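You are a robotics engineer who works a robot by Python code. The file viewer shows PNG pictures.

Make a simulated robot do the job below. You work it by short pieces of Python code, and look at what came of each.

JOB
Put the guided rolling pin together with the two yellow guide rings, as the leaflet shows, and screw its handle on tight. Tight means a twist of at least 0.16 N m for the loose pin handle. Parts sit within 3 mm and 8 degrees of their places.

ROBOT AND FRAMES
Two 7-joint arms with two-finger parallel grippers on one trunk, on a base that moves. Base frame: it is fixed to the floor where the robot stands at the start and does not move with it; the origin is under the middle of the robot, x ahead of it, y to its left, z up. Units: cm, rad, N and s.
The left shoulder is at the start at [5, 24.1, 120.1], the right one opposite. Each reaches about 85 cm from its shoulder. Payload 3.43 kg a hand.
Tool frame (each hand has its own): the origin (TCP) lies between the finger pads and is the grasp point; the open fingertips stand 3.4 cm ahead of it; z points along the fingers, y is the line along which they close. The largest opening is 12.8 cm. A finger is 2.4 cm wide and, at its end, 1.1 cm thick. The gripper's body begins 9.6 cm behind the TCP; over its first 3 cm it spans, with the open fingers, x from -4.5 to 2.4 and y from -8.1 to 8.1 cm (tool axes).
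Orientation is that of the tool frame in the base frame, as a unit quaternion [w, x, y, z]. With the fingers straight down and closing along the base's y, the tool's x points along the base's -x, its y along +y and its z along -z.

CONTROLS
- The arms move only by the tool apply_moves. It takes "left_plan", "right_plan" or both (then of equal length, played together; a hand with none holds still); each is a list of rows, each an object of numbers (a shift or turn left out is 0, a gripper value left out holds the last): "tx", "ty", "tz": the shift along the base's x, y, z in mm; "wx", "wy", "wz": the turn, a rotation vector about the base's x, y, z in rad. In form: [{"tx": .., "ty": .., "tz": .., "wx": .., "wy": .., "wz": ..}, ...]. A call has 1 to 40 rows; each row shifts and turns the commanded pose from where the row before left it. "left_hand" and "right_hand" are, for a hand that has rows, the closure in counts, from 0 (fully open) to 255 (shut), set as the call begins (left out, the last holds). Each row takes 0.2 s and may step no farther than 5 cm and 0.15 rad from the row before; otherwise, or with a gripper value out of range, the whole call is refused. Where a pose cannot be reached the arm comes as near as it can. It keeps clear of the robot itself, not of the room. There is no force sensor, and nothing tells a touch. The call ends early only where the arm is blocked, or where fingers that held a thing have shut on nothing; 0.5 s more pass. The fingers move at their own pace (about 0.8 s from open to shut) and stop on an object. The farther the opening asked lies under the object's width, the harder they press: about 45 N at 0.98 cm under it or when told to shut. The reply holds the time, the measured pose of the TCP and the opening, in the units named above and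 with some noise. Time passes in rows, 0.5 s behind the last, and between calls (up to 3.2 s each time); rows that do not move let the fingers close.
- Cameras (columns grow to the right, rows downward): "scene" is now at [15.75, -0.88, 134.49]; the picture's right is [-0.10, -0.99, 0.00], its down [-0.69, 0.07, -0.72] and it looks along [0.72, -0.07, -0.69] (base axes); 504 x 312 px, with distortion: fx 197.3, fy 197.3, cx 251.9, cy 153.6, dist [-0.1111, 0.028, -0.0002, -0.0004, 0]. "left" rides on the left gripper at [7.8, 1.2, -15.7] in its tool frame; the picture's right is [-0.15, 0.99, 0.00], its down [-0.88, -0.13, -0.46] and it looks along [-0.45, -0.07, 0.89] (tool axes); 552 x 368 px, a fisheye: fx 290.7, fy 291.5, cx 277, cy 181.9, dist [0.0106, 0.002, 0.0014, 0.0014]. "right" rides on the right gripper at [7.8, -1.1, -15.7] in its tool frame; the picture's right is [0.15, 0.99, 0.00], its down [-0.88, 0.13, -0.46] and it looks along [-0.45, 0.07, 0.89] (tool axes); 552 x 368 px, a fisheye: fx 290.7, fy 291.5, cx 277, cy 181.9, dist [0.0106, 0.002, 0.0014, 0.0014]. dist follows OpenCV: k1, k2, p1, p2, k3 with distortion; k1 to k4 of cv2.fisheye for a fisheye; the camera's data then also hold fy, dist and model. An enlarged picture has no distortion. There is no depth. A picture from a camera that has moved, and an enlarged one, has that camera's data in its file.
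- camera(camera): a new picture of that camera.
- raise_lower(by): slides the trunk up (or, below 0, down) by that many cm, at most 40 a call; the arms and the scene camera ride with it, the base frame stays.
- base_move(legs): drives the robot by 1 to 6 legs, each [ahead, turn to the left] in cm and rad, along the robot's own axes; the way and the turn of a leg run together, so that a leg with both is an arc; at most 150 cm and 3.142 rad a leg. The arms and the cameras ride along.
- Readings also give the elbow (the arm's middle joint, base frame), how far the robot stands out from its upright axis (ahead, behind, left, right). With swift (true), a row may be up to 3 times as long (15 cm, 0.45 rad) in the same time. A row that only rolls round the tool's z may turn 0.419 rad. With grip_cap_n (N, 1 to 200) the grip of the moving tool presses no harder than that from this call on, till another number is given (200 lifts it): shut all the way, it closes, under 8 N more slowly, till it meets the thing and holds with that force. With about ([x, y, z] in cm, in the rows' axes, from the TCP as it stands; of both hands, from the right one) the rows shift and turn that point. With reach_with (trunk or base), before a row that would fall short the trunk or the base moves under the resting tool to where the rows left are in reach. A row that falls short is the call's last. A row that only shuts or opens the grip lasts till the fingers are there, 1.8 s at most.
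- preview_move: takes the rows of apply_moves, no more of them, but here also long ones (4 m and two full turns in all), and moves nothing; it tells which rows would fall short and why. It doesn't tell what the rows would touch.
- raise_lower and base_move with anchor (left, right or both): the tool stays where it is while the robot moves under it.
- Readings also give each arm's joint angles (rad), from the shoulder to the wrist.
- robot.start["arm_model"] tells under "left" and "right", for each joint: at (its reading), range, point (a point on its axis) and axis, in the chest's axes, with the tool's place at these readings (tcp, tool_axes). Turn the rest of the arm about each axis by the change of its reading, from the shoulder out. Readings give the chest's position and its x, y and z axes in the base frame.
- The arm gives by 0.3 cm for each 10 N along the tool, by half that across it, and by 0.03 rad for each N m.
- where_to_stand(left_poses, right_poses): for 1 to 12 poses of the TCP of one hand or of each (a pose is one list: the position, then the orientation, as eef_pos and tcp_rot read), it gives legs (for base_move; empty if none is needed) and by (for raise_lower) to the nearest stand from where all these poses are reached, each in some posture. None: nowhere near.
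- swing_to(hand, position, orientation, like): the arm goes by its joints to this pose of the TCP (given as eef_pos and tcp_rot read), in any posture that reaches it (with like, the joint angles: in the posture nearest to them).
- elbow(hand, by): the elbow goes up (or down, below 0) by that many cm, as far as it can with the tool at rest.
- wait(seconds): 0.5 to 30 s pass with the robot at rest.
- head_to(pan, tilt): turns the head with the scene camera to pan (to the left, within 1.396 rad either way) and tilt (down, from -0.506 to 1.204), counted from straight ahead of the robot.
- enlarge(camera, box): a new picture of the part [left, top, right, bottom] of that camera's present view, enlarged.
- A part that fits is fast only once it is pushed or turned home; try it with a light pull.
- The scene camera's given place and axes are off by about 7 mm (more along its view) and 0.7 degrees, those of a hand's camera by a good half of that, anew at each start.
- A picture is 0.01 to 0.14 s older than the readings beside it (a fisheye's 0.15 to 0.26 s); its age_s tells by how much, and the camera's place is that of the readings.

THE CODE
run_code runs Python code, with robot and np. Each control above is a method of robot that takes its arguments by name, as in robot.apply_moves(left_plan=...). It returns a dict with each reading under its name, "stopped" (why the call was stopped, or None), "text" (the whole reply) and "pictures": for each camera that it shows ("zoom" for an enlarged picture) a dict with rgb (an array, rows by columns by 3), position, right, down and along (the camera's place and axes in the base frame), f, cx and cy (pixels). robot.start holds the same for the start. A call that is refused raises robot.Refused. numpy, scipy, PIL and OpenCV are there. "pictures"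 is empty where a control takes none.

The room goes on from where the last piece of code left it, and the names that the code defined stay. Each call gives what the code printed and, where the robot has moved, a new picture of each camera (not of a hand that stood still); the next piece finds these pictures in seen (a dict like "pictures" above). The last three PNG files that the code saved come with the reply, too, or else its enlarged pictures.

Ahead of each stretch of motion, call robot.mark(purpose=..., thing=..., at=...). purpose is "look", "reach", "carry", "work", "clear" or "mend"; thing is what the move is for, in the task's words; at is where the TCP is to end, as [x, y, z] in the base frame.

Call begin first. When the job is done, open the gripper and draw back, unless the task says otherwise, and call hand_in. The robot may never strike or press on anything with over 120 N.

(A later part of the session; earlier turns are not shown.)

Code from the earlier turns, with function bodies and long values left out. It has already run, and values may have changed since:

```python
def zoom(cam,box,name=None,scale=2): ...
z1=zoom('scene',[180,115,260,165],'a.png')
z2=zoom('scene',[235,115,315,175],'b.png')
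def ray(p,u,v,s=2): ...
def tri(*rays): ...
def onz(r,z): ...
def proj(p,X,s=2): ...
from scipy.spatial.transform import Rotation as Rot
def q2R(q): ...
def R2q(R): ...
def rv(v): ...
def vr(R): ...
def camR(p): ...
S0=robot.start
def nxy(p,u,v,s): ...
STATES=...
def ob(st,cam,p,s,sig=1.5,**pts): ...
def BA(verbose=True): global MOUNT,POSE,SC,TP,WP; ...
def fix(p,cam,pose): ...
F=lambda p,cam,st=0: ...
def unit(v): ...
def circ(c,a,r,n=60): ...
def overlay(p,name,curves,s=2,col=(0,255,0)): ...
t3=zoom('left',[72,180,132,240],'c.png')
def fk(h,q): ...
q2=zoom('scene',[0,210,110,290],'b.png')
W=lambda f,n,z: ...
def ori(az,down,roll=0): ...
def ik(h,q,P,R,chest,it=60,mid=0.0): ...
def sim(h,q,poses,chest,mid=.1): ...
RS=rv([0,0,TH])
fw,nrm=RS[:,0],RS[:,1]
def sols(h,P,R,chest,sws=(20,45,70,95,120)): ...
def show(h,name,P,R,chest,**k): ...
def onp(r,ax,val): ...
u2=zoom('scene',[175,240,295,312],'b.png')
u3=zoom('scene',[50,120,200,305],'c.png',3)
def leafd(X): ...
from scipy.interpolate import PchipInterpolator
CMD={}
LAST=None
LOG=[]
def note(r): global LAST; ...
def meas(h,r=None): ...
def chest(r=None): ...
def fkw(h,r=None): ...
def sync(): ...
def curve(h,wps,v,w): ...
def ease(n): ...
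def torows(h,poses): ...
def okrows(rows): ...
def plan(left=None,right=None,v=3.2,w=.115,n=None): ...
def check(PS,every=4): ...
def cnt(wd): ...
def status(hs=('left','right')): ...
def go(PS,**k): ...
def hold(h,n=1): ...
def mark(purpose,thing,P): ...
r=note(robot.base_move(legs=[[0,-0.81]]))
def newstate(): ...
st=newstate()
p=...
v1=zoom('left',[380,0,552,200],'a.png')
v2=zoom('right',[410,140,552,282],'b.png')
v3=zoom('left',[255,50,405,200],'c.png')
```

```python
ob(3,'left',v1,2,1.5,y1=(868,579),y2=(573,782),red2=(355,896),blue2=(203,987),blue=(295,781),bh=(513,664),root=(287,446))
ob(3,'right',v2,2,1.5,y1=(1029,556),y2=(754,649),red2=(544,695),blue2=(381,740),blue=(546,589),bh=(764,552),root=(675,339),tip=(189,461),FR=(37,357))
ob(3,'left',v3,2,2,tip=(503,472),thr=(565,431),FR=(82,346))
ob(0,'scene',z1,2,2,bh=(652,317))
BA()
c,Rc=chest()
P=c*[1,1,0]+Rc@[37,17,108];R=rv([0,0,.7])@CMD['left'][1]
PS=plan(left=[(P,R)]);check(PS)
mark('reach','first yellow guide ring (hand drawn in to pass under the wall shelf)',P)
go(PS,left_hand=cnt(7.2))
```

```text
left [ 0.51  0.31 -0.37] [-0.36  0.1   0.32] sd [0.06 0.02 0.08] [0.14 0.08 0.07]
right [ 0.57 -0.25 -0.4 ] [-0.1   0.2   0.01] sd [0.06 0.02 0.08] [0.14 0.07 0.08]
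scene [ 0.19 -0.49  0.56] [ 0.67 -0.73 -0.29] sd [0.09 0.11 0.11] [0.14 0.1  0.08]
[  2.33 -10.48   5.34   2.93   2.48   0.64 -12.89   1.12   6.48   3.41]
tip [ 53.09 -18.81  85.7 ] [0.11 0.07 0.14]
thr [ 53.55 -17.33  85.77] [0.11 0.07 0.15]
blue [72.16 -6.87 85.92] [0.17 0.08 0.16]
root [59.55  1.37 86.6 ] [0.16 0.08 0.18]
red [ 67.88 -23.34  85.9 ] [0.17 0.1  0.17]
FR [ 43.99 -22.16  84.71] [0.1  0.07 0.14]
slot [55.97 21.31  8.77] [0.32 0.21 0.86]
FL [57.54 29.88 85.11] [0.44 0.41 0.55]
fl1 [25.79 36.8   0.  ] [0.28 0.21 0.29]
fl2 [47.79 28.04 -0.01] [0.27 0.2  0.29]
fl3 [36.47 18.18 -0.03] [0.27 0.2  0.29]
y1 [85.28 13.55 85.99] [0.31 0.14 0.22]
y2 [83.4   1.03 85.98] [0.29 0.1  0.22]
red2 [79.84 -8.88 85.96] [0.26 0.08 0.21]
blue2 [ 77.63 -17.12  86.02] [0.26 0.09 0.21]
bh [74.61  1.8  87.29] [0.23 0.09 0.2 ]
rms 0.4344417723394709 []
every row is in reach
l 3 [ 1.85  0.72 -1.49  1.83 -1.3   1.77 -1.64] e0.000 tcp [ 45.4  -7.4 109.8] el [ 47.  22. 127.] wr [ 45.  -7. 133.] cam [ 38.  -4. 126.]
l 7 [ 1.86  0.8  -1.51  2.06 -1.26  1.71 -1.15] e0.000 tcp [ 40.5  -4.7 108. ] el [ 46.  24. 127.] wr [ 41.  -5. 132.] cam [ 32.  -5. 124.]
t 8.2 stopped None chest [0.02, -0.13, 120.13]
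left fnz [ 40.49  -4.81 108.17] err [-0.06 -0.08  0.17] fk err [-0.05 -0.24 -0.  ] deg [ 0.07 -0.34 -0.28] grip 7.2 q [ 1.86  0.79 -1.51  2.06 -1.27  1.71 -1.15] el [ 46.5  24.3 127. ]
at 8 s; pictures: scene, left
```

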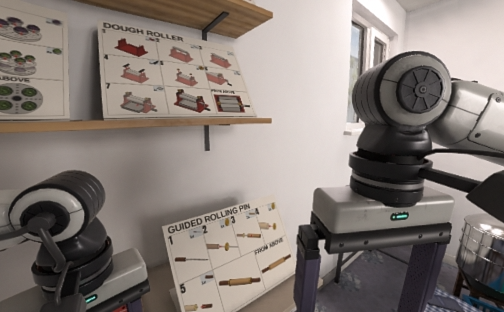

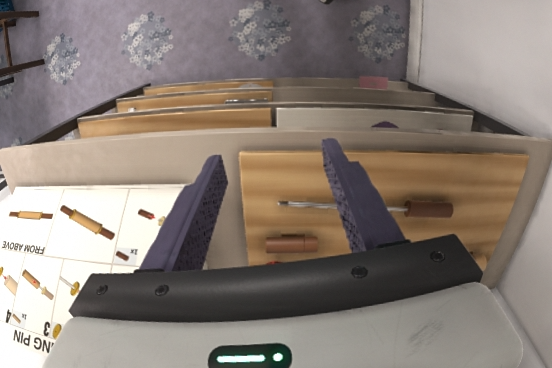

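```python
mark('reach','axle of the rolling pin (step up to the board)',np.array([13.8,-14.5,0])+rv([0,0,-.08])@[33.8,-15.7,119])
r=note(robot.base_move(legs=[[20,0],[0,0.72]]));print(r['stopped'])
r=note(robot.head_to(pan=0.2,tilt=0.72));sync();print(r['text']);status();print(RS.T@chest()[0])
```

```text
None
time_s: 13.2
left_eef_pos: [52.24, -0.44, 107.9]
left_tcp_rot: [0.002, -0.307, 0.952, 0.002]
left_grip_width: 7.2
left_joint angles: [1.861, 0.791, -1.51, 2.056, -1.265, 1.712, -1.145]
left_elbow: [44.46, 27.97, 126.92]
right_eef_pos: [46.42, -32.66, 119.07]
right_tcp_rot: [0.0, 0.041, 0.999, 0.001]
right_grip_width: 12.8
right_joint angles: [2.086, 0.717, -1.396, 1.95, 2.145, -1.874, 1.36]
right_elbow: [36.79, -59.34, 132.54]
trunk travel left (down, up): [-37.3, 2.8]
robot x, y, heading: [14.12, -14.33, -0.077]
stands out: [43.2, 28.0, 50.8, 49.3]
chest position: [13.77, -14.26, 120.12]
chest axes: [[0.9967, -0.0809, 0.0], [0.0809, 0.9967, 0.0], [0.0, 0.0, 1.0]]
head pan, tilt: [0.202, 0.719]
t 13.2 stopped None chest [13.77, -14.26, 120.12]
left fnz [ 50.63  12.87 107.9 ] err [0. 0. 0.] fk err [-0.03 -0.01  0.1 ] deg [0. 0. 0.] grip 7.2 q [ 1.86  0.79 -1.51  2.06 -1.26  1.71 -1.15] el [ 35.9  38.4 126.9]
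right fnz [ 53.2  -19.77 119.07] err [0. 0. 0.] fk err [-0.13  0.   -0.08] deg [0. 0. 0.] grip 12.8 q [ 2.09  0.72 -1.4   1.95  2.15 -1.87  1.36] el [ 50.7 -48.  132.5]
[ 16.95 -10.29 120.12]
at 13 s; pictures: scene, right, left
```

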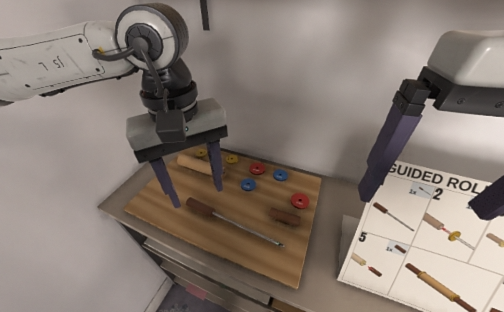

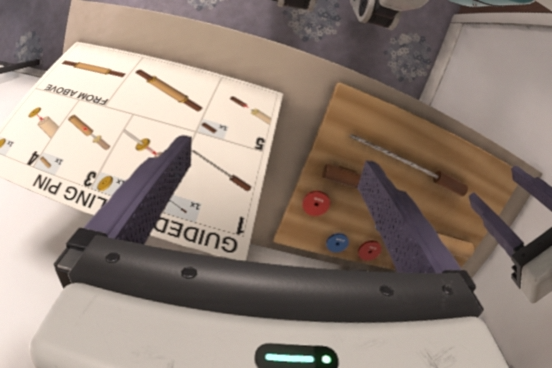

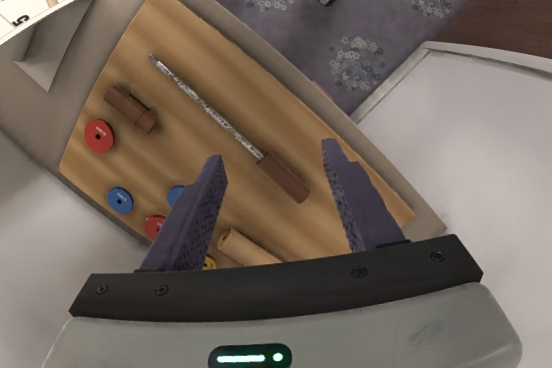

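```python
st=newstate();print(st)
v4=zoom('left',[225,115,335,225],'a.png');v5=zoom('scene',[180,150,320,260],'b.png',3);v6=zoom('left',[70,40,230,220],'c.png')
```

```text
4
at 13 s; pictures: a.png, b.png, c.png
```

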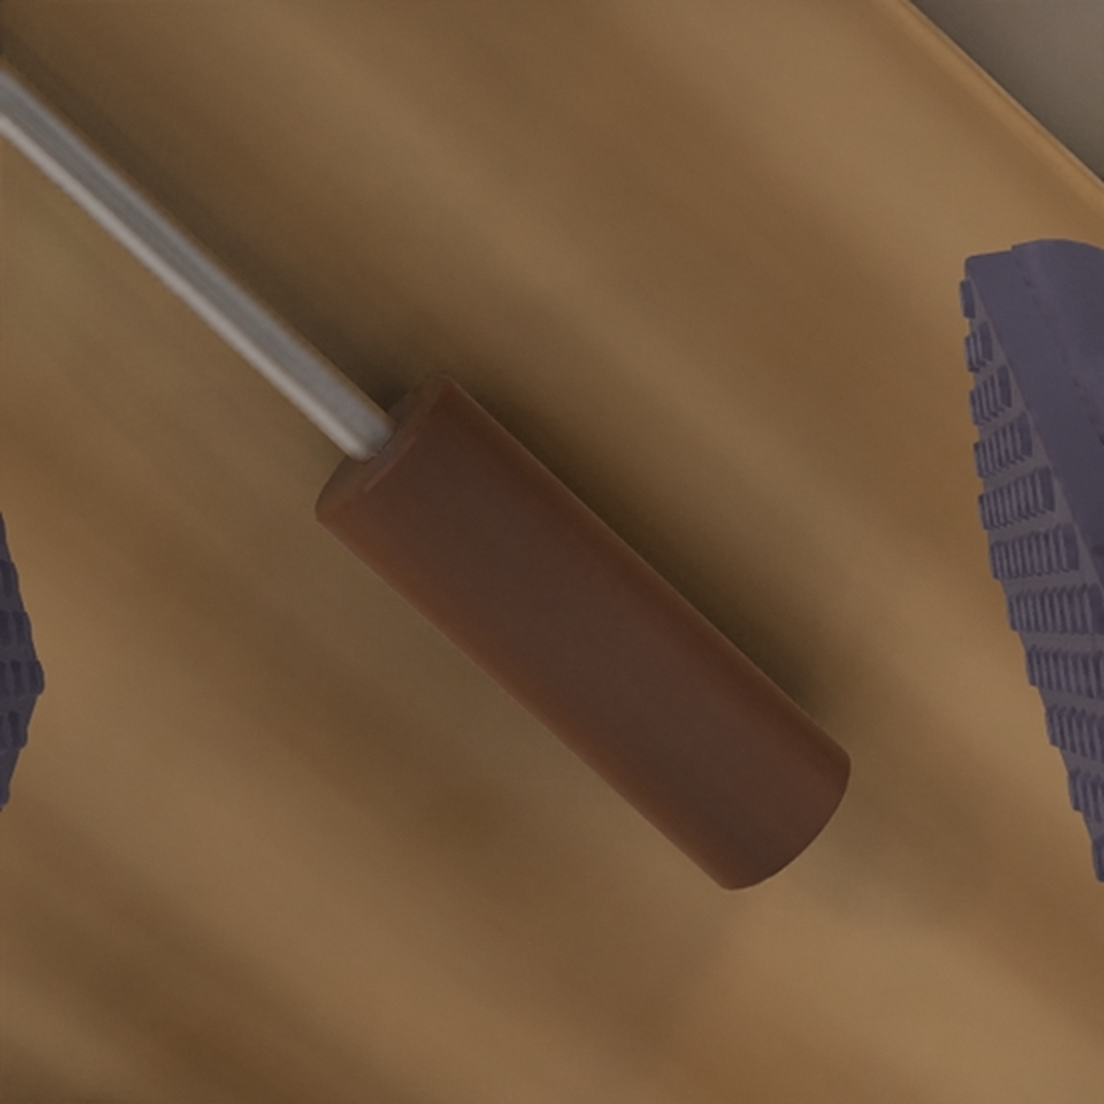

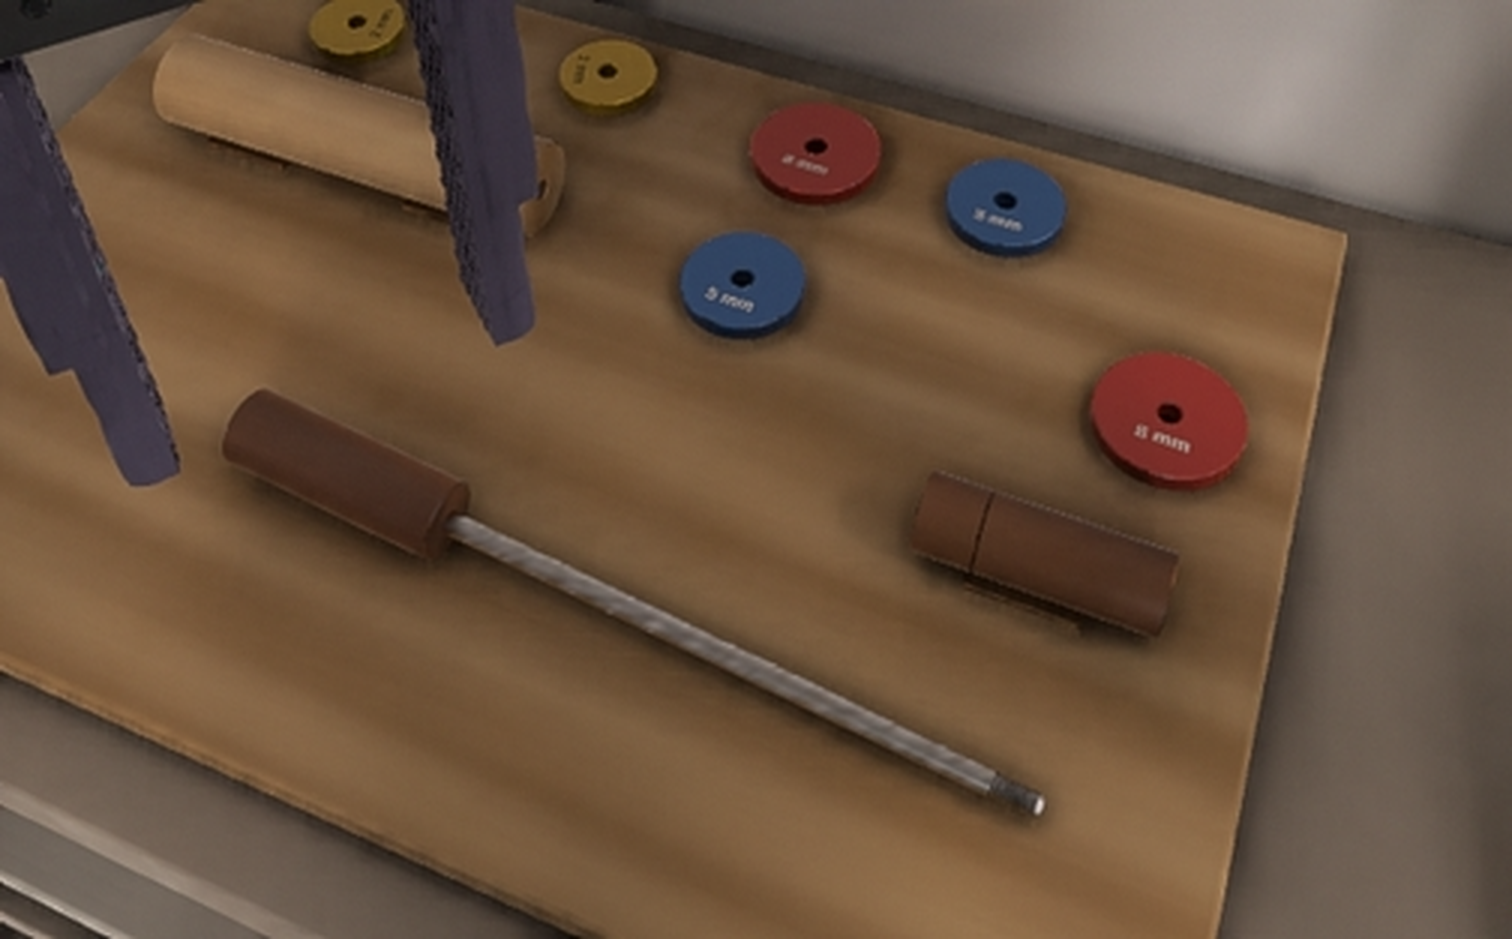

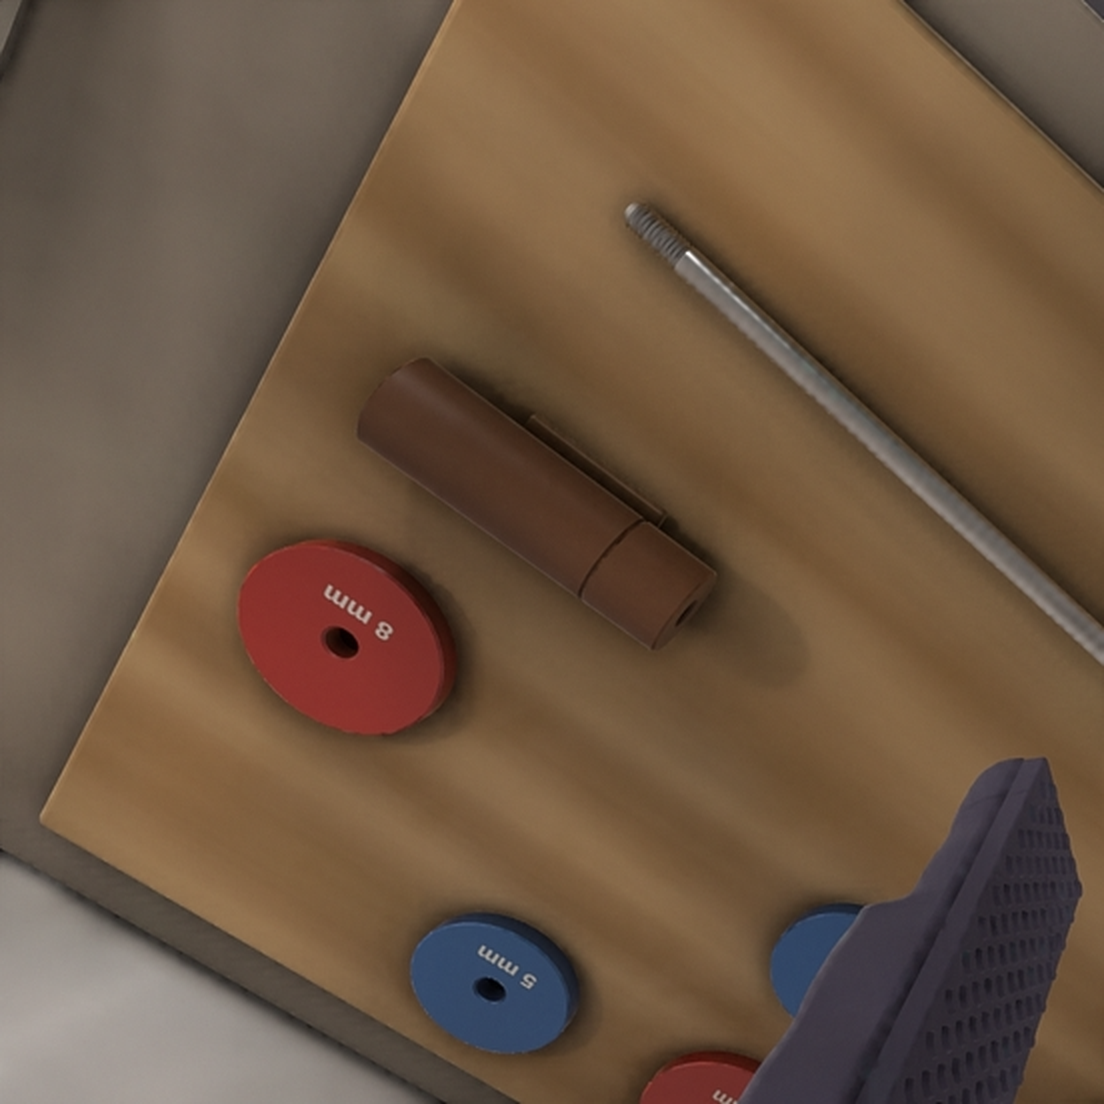

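```python
ob(4,'left',v4,2,3,root=(378,439))
ob(4,'scene',v5,3,2,y1=(357,21),y2=(607,70),red2=(816,145),blue2=(1005,199),blue=(742,277),red=(1169,412),root=(452,527),tip=(1040,805),thr=(994,782),BR=(1345,234))
ob(4,'left',v6,2,1.5,red=(341,642),blue2=(490,989),tip=(630,209),thr=(683,260),BR=(42,819),lh=(686,612))
ob(0,'left',t3,2,3,lh=(858,497))
BA()
for k in WP: print(k,RS.T@WP[k])
from scipy.spatial import cKDTree
def boxpts(x,y,z,st=1.0):
    g=[np.linspace(a,b,max(2,int((b-a)/st)+1)) for a,b in(x,y,z)];G=np.array(np.meshgrid(*g)).reshape(3,-1).T
    return G[(G[:,0]==x[0])|(G[:,0]==x[1])|(G[:,1]==y[0])|(G[:,1]==y[1])|(G[:,2]==z[0])|(G[:,2]==z[1])]
def handpts(h,wd):
    o=wd/2;L=[boxpts((-3,2.5),(-7.5,7.5),(-14.5,-9.6))]
    for s in(1,-1):
        L+=[boxpts((-1.2,1.2),(o,o+1.1),(0,3.4),.6)*[1,s,1],boxpts((-1.2,1.2),(o,o+1.8),(-9.6,0))*[1,s,1]]
    L.append(MOUNT[h][0]+boxpts((-2.3,2.3),(-2.3,2.3),(-3.5,.3))@MOUNT[h][1].T)
    X=np.vstack(L);return np.c_[X,np.zeros(len(X))]
HELD={'left':None,'right':None}
def rod(a,b,r): t=np.linspace(0,1,max(2,int(np.linalg.norm(np.array(b)-a))))[:,None];X=np.array(a)+t*(np.array(b)-a);return np.c_[X,np.full(len(X),r)]
def body(h,P,R,pts,wd):
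    X=handpts(h,wd);X[:,:3]=P+X[:,:3]@R.T
    return np.vstack([X,rod(P-17*R[:,2],pts[5],4.5),rod(pts[5],pts[5]+.1,6),rod(pts[5],pts[3],5),rod(pts[3],pts[1],6.5)])
def heldw(h,P,R): X=HELD[h].copy();X[:,:3]=P+X[:,:3]@R.T;return X
def dist(A,B): return (np.linalg.norm(A[:,None,:3]-B[None,:,:3],axis=2)-A[:,None,3]-B[None,:,3]).min()
def env(X):
    f,n,z=(X[:,:3]@RS).T;r=X[:,3];a=np.array([53.4,84]);b=np.array([15.9,26]);t=np.clip(((f-a[0])*b[0]+(z-a[1])*b[1])/(b@b),0,1)
    M=np.maximum
    return dict(leaf=(np.sqrt((f-a[0]-t*b[0])**2+(z-a[1]-t*b[1])**2+M(0,n+18.5)**2)-r).min(),wall=(53.5-n-r).min(),back=(86.7-f-r).min(),shelf=(np.hypot(M(0,64.3-f),M(0,137.6-z))-r).min(),table=(np.hypot(M(0,45-f),M(0,z-85.1))-r).min())
def clear(PS,wd=None):
    wd=wd or {};n=len(next(iter(PS.values())));q={h:LAST[h+'_joint angles'] for h in CMD};best={}
    def upd(k,v,i):
        if k not in best or v<best[k][0]: best[k]=(round(float(v),1),i)
    for i in range(n):
        B={};H={}
        for h in('left','right'):
            P,R=PS[h][i] if h in PS else CMD[h];q[h],e,pts=ik(h,q[h],P,R,chest());B[h]=body(h,P,R,pts,wd.get(h,LAST[h+'_grip_width']))
            for k,v in env(B[h]).items(): upd(h[0]+'_'+k,v,i)
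            if HELD[h] is not None:
                H[h]=heldw(h,P,R)
                for k,v in env(H[h]).items(): upd(h[0]+'held_'+k,v,i)
        upd('arms',dist(B['left'],B['right']),i)
        if 'left' in H: upd('lheld_rarm',dist(H['left'],B['right']),i)
        if 'right' in H: upd('rheld_larm',dist(H['right'],B['left']),i)
        if len(H)==2: upd('held_held',dist(H['left'],H['right']),i)
    print({k:v for k,v in best.items() if v[0]<9})
ZB=85.1
ax=unit(WP['root']-WP['tip']);azA=np.degrees(np.arctan2(ax@nrm,ax@fw));print(azA,ax)
RA=ori(azA,65,180+180)
RA=ori(azA,65)   # camera on the axle's side
print('tool x',RS.T@RA[:,0])
G=WP['root']+ax*4.4
PA=G-RA[:,2]*2.5;print('low corner',min((PA+RA@[s*1.2,0,3.4])[2] for s in(1,-1)))
RR=ori(-50,48,180);RING_T=np.array([-.85,0,3.1])
PR=WP['y2']-[0,0,.45]-RR@RING_T
PS=plan(left=[(W(63,28,104),rv([0,0,0])@ori(-115,75,180)),(PR+[0,0,5]-RR[:,2]*1,RR)],right=[(W(54,-4,113),ori(45,85)),(PA-RA[:,2]*7,RA)])
check(PS);clear(PS,dict(right=7))
```

```text
left [ 0.49  0.31 -0.37] [-0.32  0.08  0.32] sd [0.06 0.02 0.07] [0.12 0.07 0.07]
right [ 0.55 -0.25 -0.4 ] [-0.05  0.2   0.01] sd [0.06 0.02 0.07] [0.12 0.07 0.07]
scene [ 0.2  -0.52  0.61] [ 0.61 -0.74 -0.29] sd [0.09 0.11 0.1 ] [0.12 0.09 0.08]
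[  2.32 -10.48   5.33   2.92   2.46   0.64 -12.89   1.12   6.48   3.41]
tip [ 53.03 -18.79  85.71] [0.09 0.06 0.13]
thr [ 53.55 -17.33  85.72] [0.09 0.06 0.14]
blue [72.13 -6.85 85.9 ] [0.15 0.07 0.15]
root [59.49  1.36 86.6 ] [0.12 0.07 0.16]
red [ 67.79 -23.3   85.91] [0.13 0.09 0.16]
FR [ 43.95 -22.14  84.71] [0.08 0.06 0.14]
slot [55.86 21.32  8.8 ] [0.28 0.2  0.85]
FL [57.51 29.89 85.09] [0.43 0.41 0.54]
fl1 [25.69 36.82  0.  ] [0.24 0.2  0.29]
fl2 [47.69 28.05 -0.  ] [0.23 0.19 0.29]
fl3 [36.38 18.2  -0.02] [0.23 0.19 0.29]
y1 [85.29 13.57 85.94] [0.27 0.13 0.21]
y2 [83.43  1.06 85.91] [0.26 0.09 0.21]
red2 [79.88 -8.87 85.89] [0.23 0.08 0.2 ]
blue2 [ 77.68 -17.1   85.93] [0.19 0.08 0.18]
bh [74.6   1.82 87.25] [0.21 0.09 0.19]
BR [ 78.53 -31.17  84.93] [0.3  0.2  0.32]
lh [ 62.23 -14.62  86.45] [0.11 0.09 0.17]
rms 0.46590054420721916 [(4, 'scene', 'root', array([-1.27, -2.14]))]
tip [56.07 -4.68 85.71]
thr [56.2  -3.13 85.72]
blue [71.5  11.73 85.9 ]
root [57.19 16.46 86.6 ]
red [71.49 -5.28 85.91]
FR [ 48.14 -10.23  84.71]
slot [48.59 34.84  8.8 ]
FL [48.01 43.54 85.09]
fl1 [15.47 42.15  0.  ]
fl2 [38.98 39.26 -0.  ]
fl3 [30.55 26.86 -0.02]
y1 [79.03 34.83 85.94]
y2 [80.41 22.26 85.91]
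red2 [79.5  11.76 85.89]
blue2 [79.47  3.23 85.93]
bh [71.68 20.75 87.25]
BR [ 83.88 -10.15  84.93]
lh [63.9   1.7  86.45]
86.97152296340313 [0.3  0.95 0.04]
tool x [-0.05 -0.91 -0.42]
low corner 85.46040334148921
every row is in reach
l 3 [ 1.78  0.9  -1.54  1.73 -1.29  1.74 -1.49] e0.000 tcp [ 56.2  21.7 106.4] el [ 34.  41. 124.] wr [ 58.  24. 130.] cam [ 51.  17. 123.]
l 7 [ 1.69  0.8  -1.56  1.2  -1.26  1.73 -1.72] e0.000 tcp [ 63.5  28.  103.8] el [ 37.  39. 123.] wr [ 66.  34. 127.] cam [ 61.  25. 121.]
l 11 [ 1.59  0.63 -1.53  0.81 -1.18  1.63 -1.67] e0.000 tcp [ 70.   27.7 100.6] el [ 40.  35. 121.] wr [ 70.  37. 122.] cam [ 68.  27. 119.]
l 15 [ 1.46  0.61 -1.46  0.72 -1.08  1.36 -1.38] e0.000 tcp [75.8 26.2 96.8] el [ 41.  35. 117.] wr [ 71.  39. 116.] cam [ 73.  28. 115.]
l 19 [ 1.36  0.68 -1.45  0.93 -1.09  0.99 -1.01] e0.000 tcp [79.1 23.9 94.1] el [ 39.  36. 115.] wr [ 69.  36. 112.] cam [ 75.  26. 112.]
r 3 [ 2.02  0.52 -1.39  1.89  2.06 -1.8   1.19] e0.000 tcp [ 53.4 -13.1 117. ] el [ 53. -42. 133.] wr [ 53. -13. 141.] cam [ 46. -18. 133.]
r 7 [ 1.92  0.28 -1.43  1.77  1.89 -1.68  0.92] e0.000 tcp [ 54.   -3.9 112.9] el [ 55. -35. 131.] wr [ 53.  -5. 136.] cam [ 48. -12. 128.]
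r 11 [ 1.81  0.1  -1.48  1.64  1.71 -1.52  0.65] e0.000 tcp [ 54.9   4.5 107.5] el [ 56. -29. 128.] wr [ 53.   1. 131.] cam [ 51.  -6. 122.]
r 15 [ 1.64 -0.02 -1.56  1.48  1.54 -1.28  0.34] e0.000 tcp [ 56.2  12.2 100.6] el [ 56. -25. 122.] wr [ 55.   5. 123.] cam [ 55.  -1. 113.]
r 19 [ 1.5  -0.09 -1.6   1.33  1.47 -1.1   0.09] e0.000 tcp [57.2 16.8 95.4] el [ 55. -23. 118.] wr [ 57.   7. 117.] cam [ 58.   2. 106.]
{'l_wall': (6.4, 3), 'l_back': (2.0, 19), 'l_shelf': (3.2, 4), 'l_table': (5.6, 19), 'r_shelf': (4.8, 6), 'r_table': (6.7, 19)}
at 13 s; pictures: scene
```

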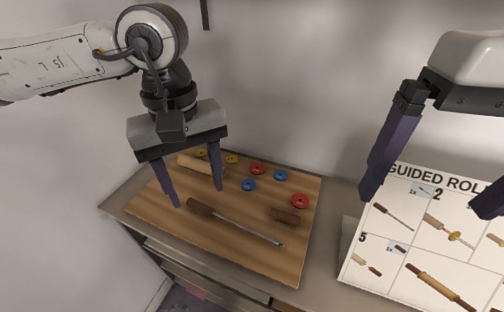

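```python
PS=plan(left=[(W(62,26,101.5),ori(-108,70,180)),(PR+[0,0,4.5]-RR[:,2]*1,RR)],right=[(W(53.5,-4,112),ori(45,83)),(PA-RA[:,2]*6,RA)])
check(PS,7);clear(PS,dict(right=6.5,left=6.6))
mark('reach','axle with its fixed handle (right), first yellow guide ring (left)',PA)
go(PS,left_hand=cnt(6.6),right_hand=cnt(6.5))
st=newstate();print(st)
def zat(cam,X,half,name,s=2,st=None):
    S=POSE[max(POSE) if st is None else st]
    u,v=proj(fix(S0['pictures'][cam],cam,S[cam]),X,1);Wd,Ht=(504,312) if cam=='scene' else (552,368)
    hv=half*(0.62 if cam=='scene' else 1)
    b=[int(np.clip(u-half,0,Wd-8)),int(np.clip(v-hv,0,Ht-8)),int(np.clip(u+half,8,Wd)),int(np.clip(v+hv,8,Ht))]
    return fix(zoom(cam,b,name,s),cam,S[cam])
h1=zat('right',G,80,'a.png');h2=zat('left',WP['y2'],70,'b.png')
overlay(h1,'a.png',[circ(WP['root'],ax,1.5),circ(WP['root']+8.5*ax,ax,1.5),circ(WP['root'],ax,.4,20)])
overlay(h2,'b.png',[circ(WP['y2'],[0,0,1],2.2),circ(WP['y2']-[0,0,.9],[0,0,1],2.2),circ(WP['y2'],[0,0,1],.45,20)])
```

```text
every row is in reach
l 6 [ 1.63  0.85 -1.56  1.29 -1.19  1.64 -1.58] e0.000 tcp [ 62.5  26.  101.3] el [ 35.  40. 121.] wr [ 65.  34. 123.] cam [ 60.  24. 119.]
l 13 [ 1.41  0.68 -1.48  0.89 -1.06  1.18 -1.22] e0.000 tcp [76.1 24.8 94.8] el [ 39.  36. 116.] wr [ 69.  37. 113.] cam [ 73.  27. 113.]
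l 16 [ 1.37  0.67 -1.48  0.92 -1.06  0.98 -1.03] e0.000 tcp [79.1 23.9 93.6] el [ 39.  36. 115.] wr [ 69.  36. 111.] cam [ 75.  26. 111.]
r 6 [ 1.91  0.29 -1.44  1.83  1.84 -1.63  0.95] e0.000 tcp [ 53.5  -3.4 111.7] el [ 55. -35. 130.] wr [ 51.  -6. 135.] cam [ 47. -12. 127.]
r 13 [ 1.59 -0.04 -1.59  1.46  1.49 -1.21  0.3 ] e0.000 tcp [56.2 13.8 98.2] el [ 56. -25. 121.] wr [ 55.   6. 120.] cam [ 55.   0. 110.]
r 16 [ 1.49 -0.1  -1.61  1.3   1.47 -1.09  0.08] e0.000 tcp [57.2 17.3 94.5] el [ 55. -23. 118.] wr [ 57.   7. 116.] cam [ 58.   3. 106.]
{'l_wall': (6.0, 3), 'l_back': (2.2, 16), 'l_shelf': (5.2, 3), 'l_table': (5.1, 16), 'r_shelf': (4.9, 5), 'r_table': (5.8, 16)}
t 17.1 stopped None chest [13.82, -14.44, 120.04]
left fnz [79.08 23.88 93.8 ] err [0.02 0.01 0.22] fk err [ 0.01 -0.2   0.12] deg [-0.23  0.01 -0.11] grip 6.6 q [ 1.37  0.68 -1.48  0.93 -1.06  0.98 -1.02] el [ 39.1  36.5 115.1]
right fnz [57.15 17.17 94.49] err [-0.08 -0.09  0.  ] fk err [-0.16 -0.19 -0.1 ] deg [-0.19  0.01 -0.39] grip 6.49 q [ 1.5  -0.11 -1.63  1.31  1.48 -1.07  0.09] el [ 55.1 -22.6 117.8]
5
at 17 s; pictures: scene, right, left, a.png, b.png
```

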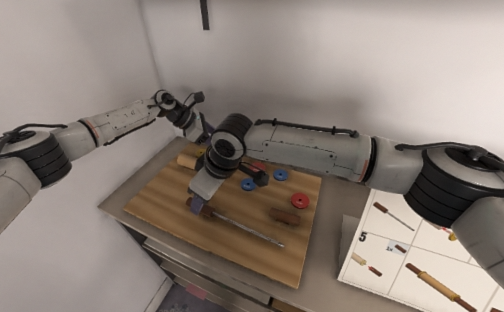

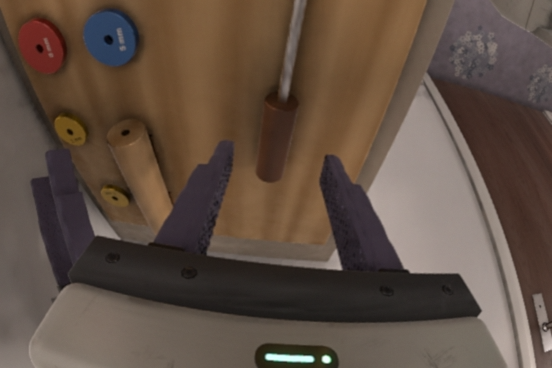

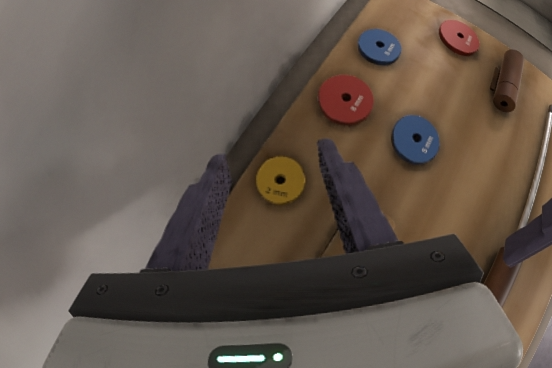

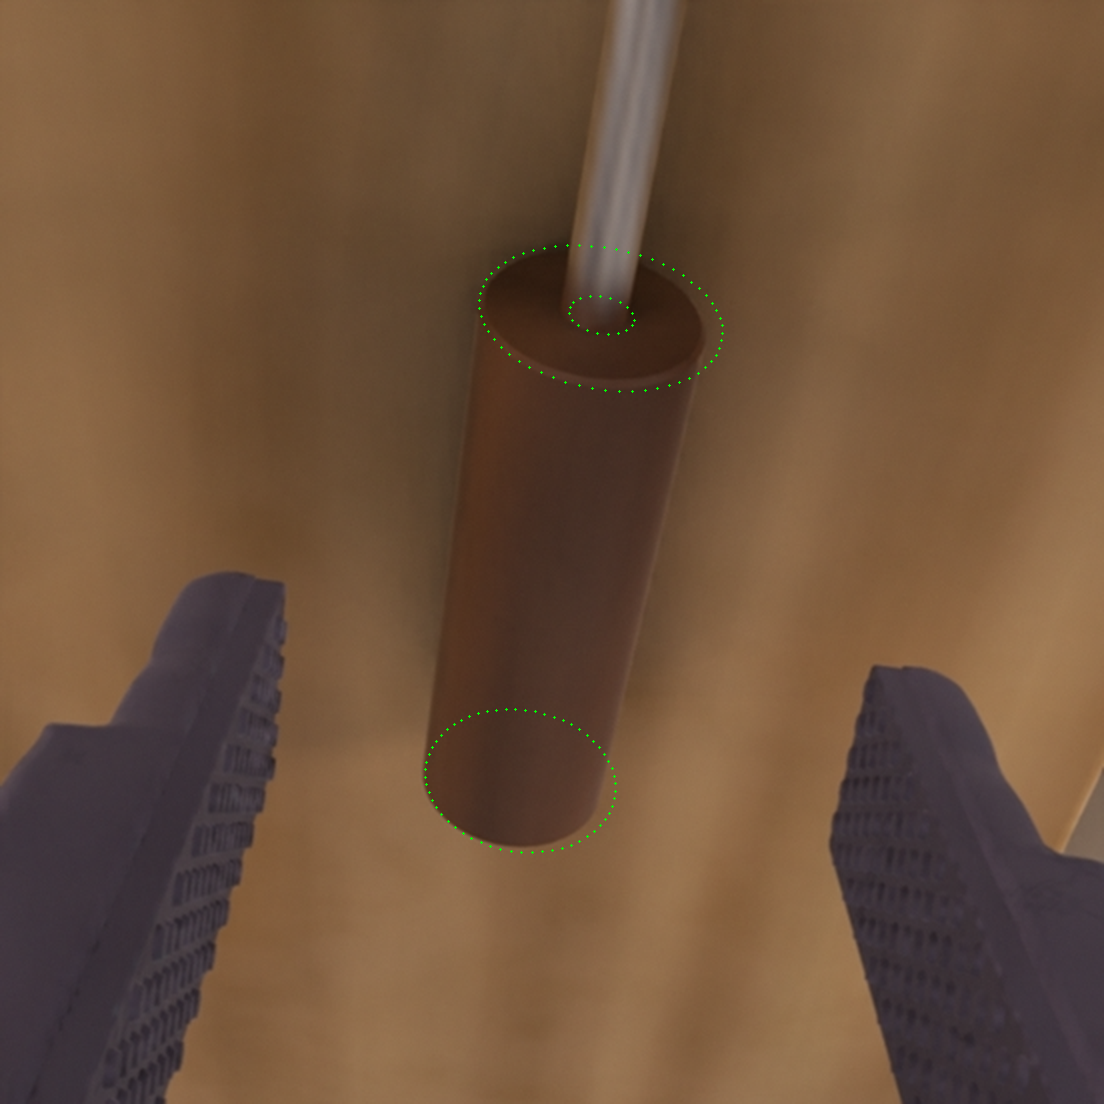

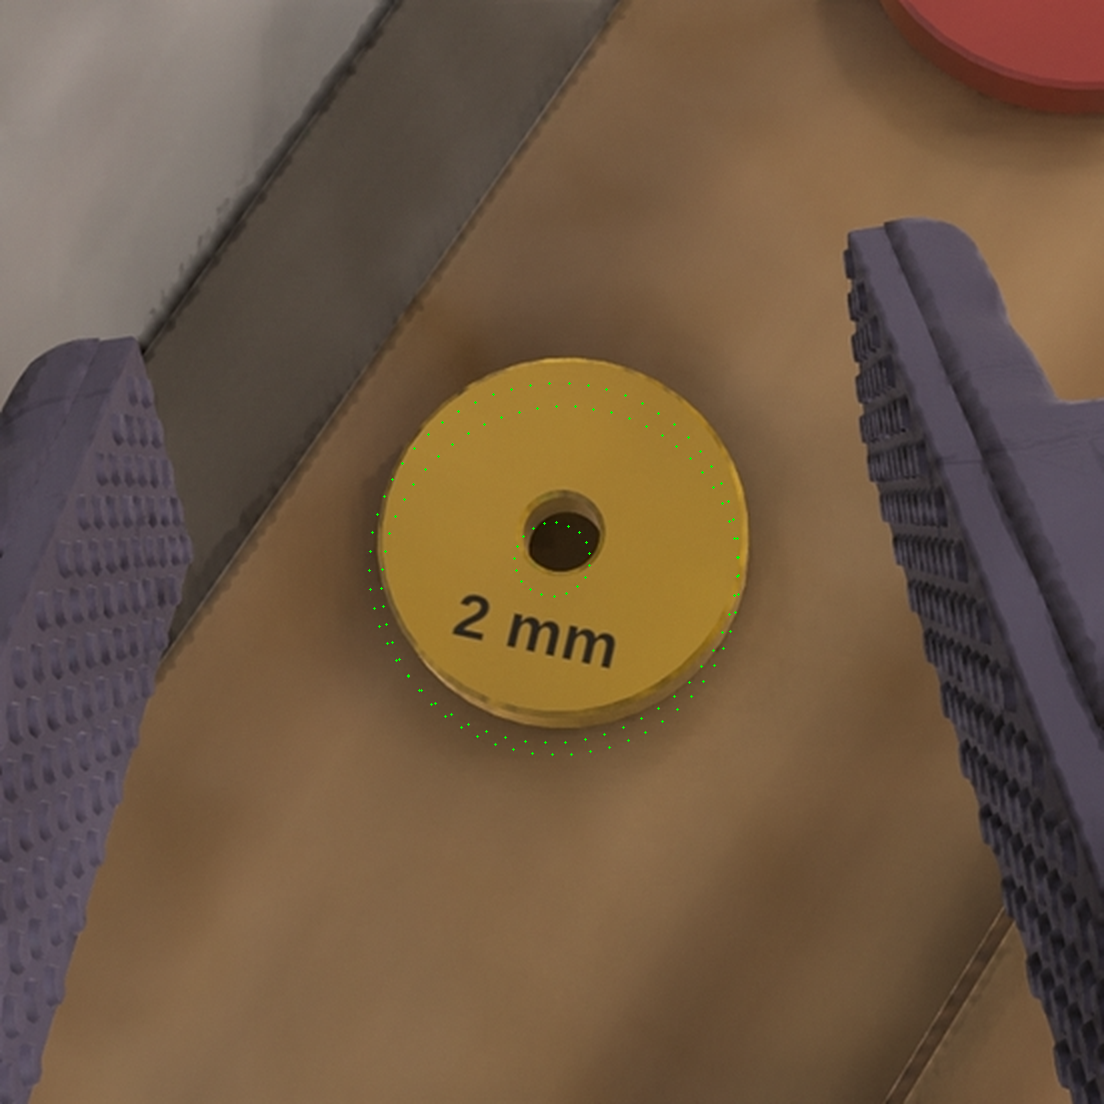

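```python
h3=zoom('left',[300,10,530,200],'a.png');h4=zoom('right',[10,0,190,220],'b.png')
```

```text
at 17 s; pictures: a.png, b.png
```

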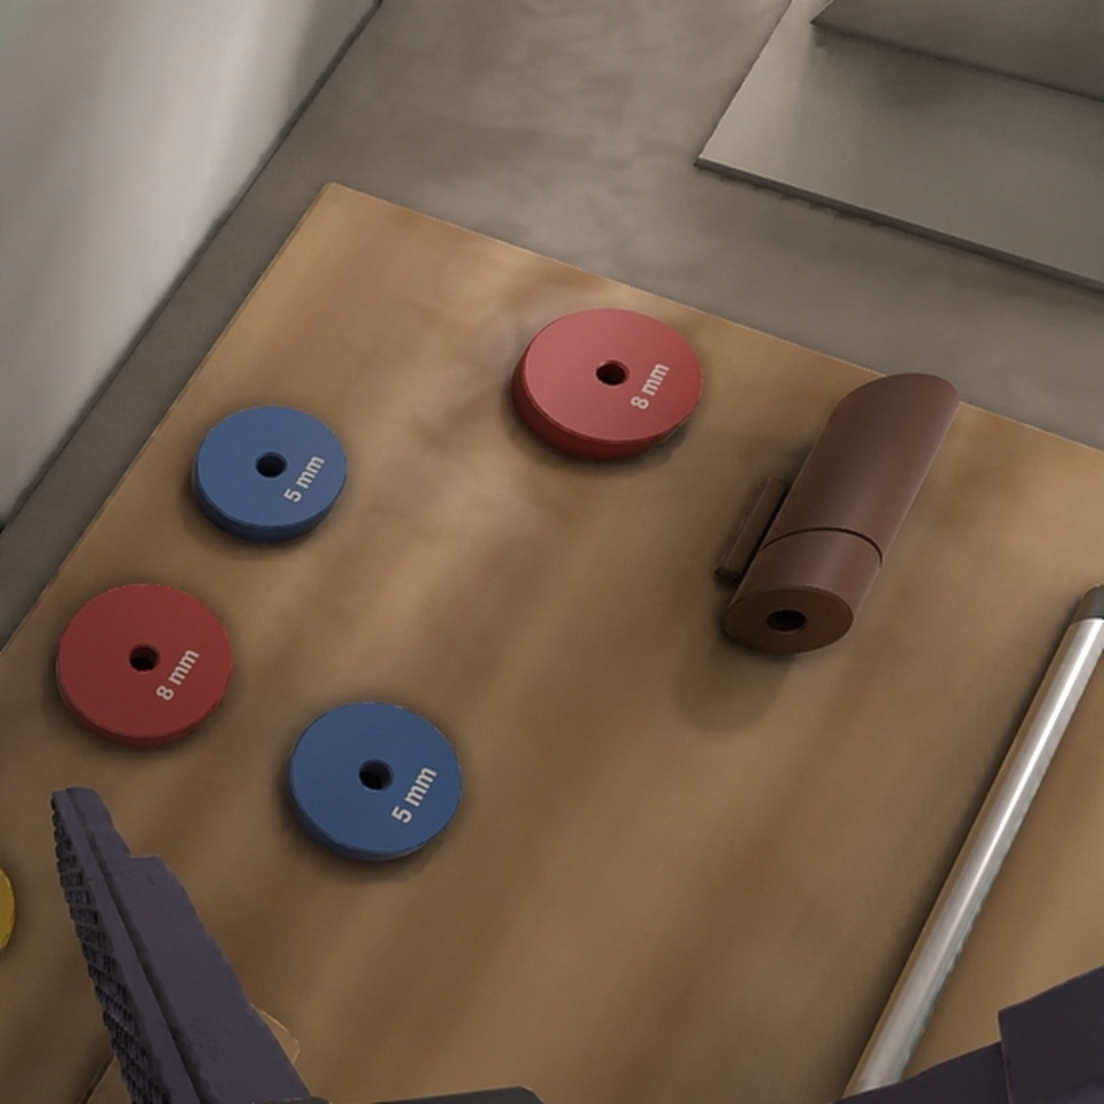

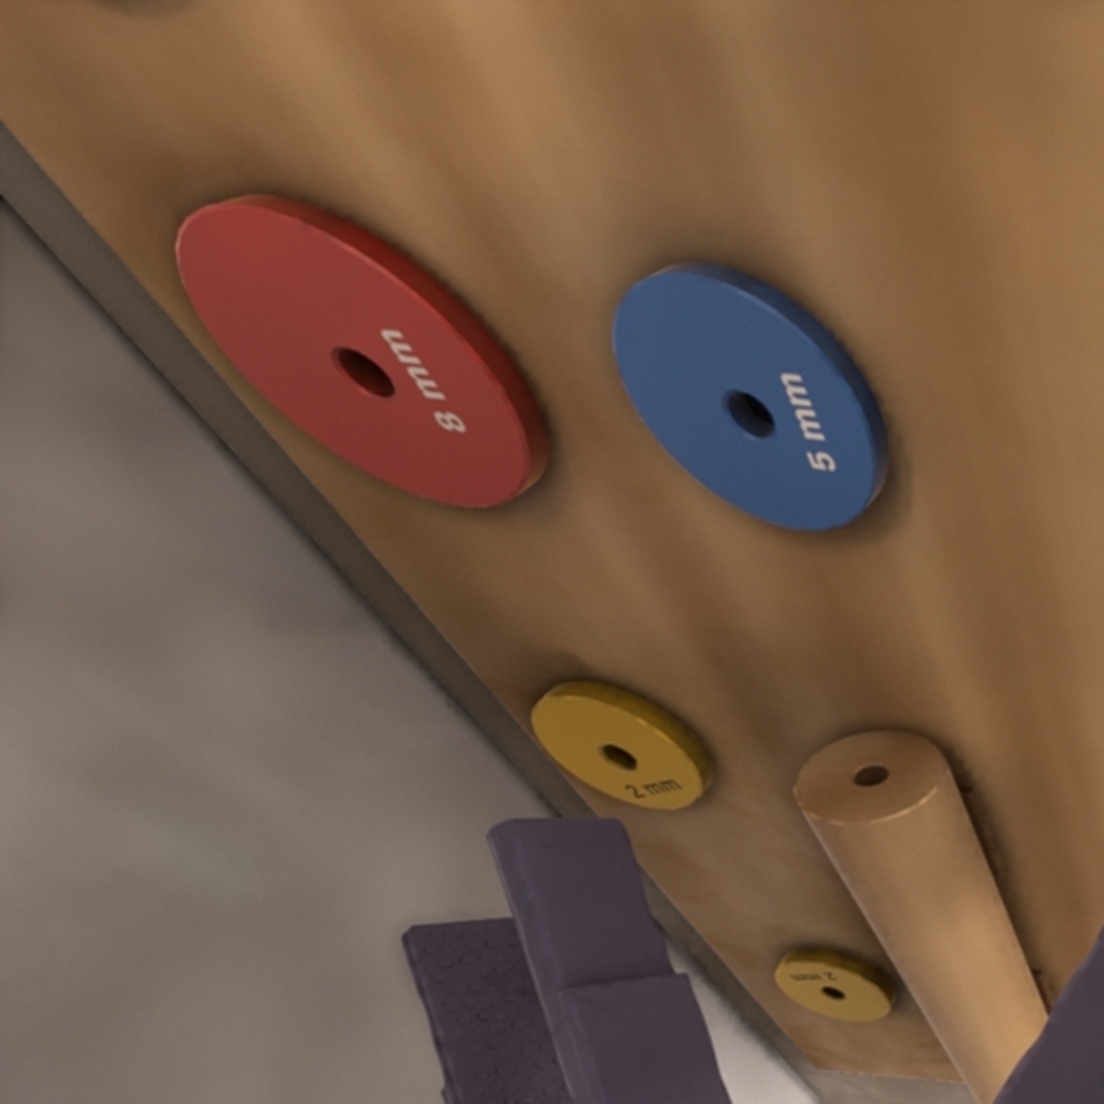

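```python
ob(5,'left',h3,2,1.5,red=(611,372),blue2=(270,464),red2=(144,657),blue=(375,774),lh=(786,620),BR=(329,183))
ob(5,'left',h2,2,2,y2=(563,533))
ob(5,'right',h4,2,2,red2=(363,372),blue=(749,414),y2=(618,756),y1=(833,993),bh=(871,775))
ob(5,'right',h1,2,3,root=(594,313))
BA()
for k in WP: print(k,RS.T@WP[k])
for h in CMD: print(h,RS.T@(POSE[5][h][0]-CMD[h][0]),np.degrees(RS.T@vr(POSE[5][h][1]@CMD[h][1].T)))
overlay(F(h3,'left',5),'a.png',[circ(WP['red']-[0,0,d],[0,0,1],2.8) for d in(0,.9)]+[circ(WP['lh'],nrm,1.4)])
overlay(F(h4,'right',5),'b.png',[circ(WP['y2']-[0,0,d],[0,0,1],2.2) for d in(0,.9)]+[circ(WP['bh']+d*nrm,nrm,2) for d in(0,18)]+[[POSE[5]['left'][0]+POSE[5]['left'][1]@[a*1.12,b*3.38,3.4] for a in(1,-1) for b in(1,-1)]])
```

```text
left [ 0.49  0.33 -0.36] [-0.38 -0.01  0.4 ] sd [0.05 0.02 0.07] [0.09 0.06 0.07]
right [ 0.56 -0.25 -0.4 ] [-0.1   0.2   0.02] sd [0.04 0.02 0.07] [0.09 0.06 0.07]
scene [ 0.19 -0.51  0.57] [ 0.67 -0.65 -0.26] sd [0.09 0.1  0.09] [0.1  0.09 0.07]
[  2.32 -10.49   5.33   2.92   2.46   0.65 -12.89   1.12   6.47   3.39]
tip [ 53.01 -18.85  85.82] [0.06 0.05 0.1 ]
thr [ 53.52 -17.38  85.83] [0.06 0.05 0.12]
blue [72.07 -6.96 86.04] [0.06 0.05 0.1 ]
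root [59.5   1.27 86.71] [0.06 0.06 0.11]
red [ 67.73 -23.37  86.06] [0.07 0.07 0.1 ]
FR [ 43.93 -22.18  84.83] [0.07 0.06 0.12]
slot [55.94 21.12  9.13] [0.24 0.19 0.83]
FL [57.48 29.7  85.26] [0.42 0.4  0.53]
fl1 [25.87 36.68  0.01] [0.2  0.19 0.29]
fl2 [47.85 27.88  0.02] [0.19 0.18 0.29]
fl3 [36.53 18.06 -0.  ] [0.19 0.18 0.29]
y1 [85.25 13.41 86.08] [0.17 0.1  0.15]
y2 [83.39  0.91 86.05] [0.08 0.06 0.11]
red2 [79.79 -9.01 86.06] [0.08 0.06 0.1 ]
blue2 [ 77.63 -17.2   86.06] [0.08 0.06 0.1 ]
bh [74.59  1.7  87.35] [0.13 0.08 0.14]
BR [ 78.38 -31.21  85.15] [0.09 0.1  0.12]
lh [ 62.12 -14.63  86.72] [0.06 0.06 0.1 ]
rms 0.4754975202894841 [(4, 'scene', 'root', array([-1.41, -2.32]))]
tip [56.06 -4.73 85.82]
thr [56.19 -3.19 85.83]
blue [71.47 11.61 86.04]
root [57.21 16.38 86.71]
red [71.44 -5.36 86.06]
FR [ 48.13 -10.27  84.83]
slot [48.72 34.66  9.13]
FL [48.03 43.35 85.26]
fl1 [15.68 42.06  0.01]
fl2 [39.18 39.14  0.02]
fl3 [30.73 26.77 -0.  ]
y1 [79.03 34.66 86.08]
y2 [80.41 22.1  86.05]
red2 [79.46 11.6  86.06]
blue2 [79.45  3.12 86.06]
bh [71.71 20.63 87.35]
BR [ 83.74 -10.23  85.15]
lh [63.79  1.66 86.72]
left [-0.    0.01  0.08] [-0.2   0.02 -0.08]
right [-0.18 -0.07 -0.1 ] [-0.2   0.13 -0.21]
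at 17 s; pictures: a.png, b.png
```

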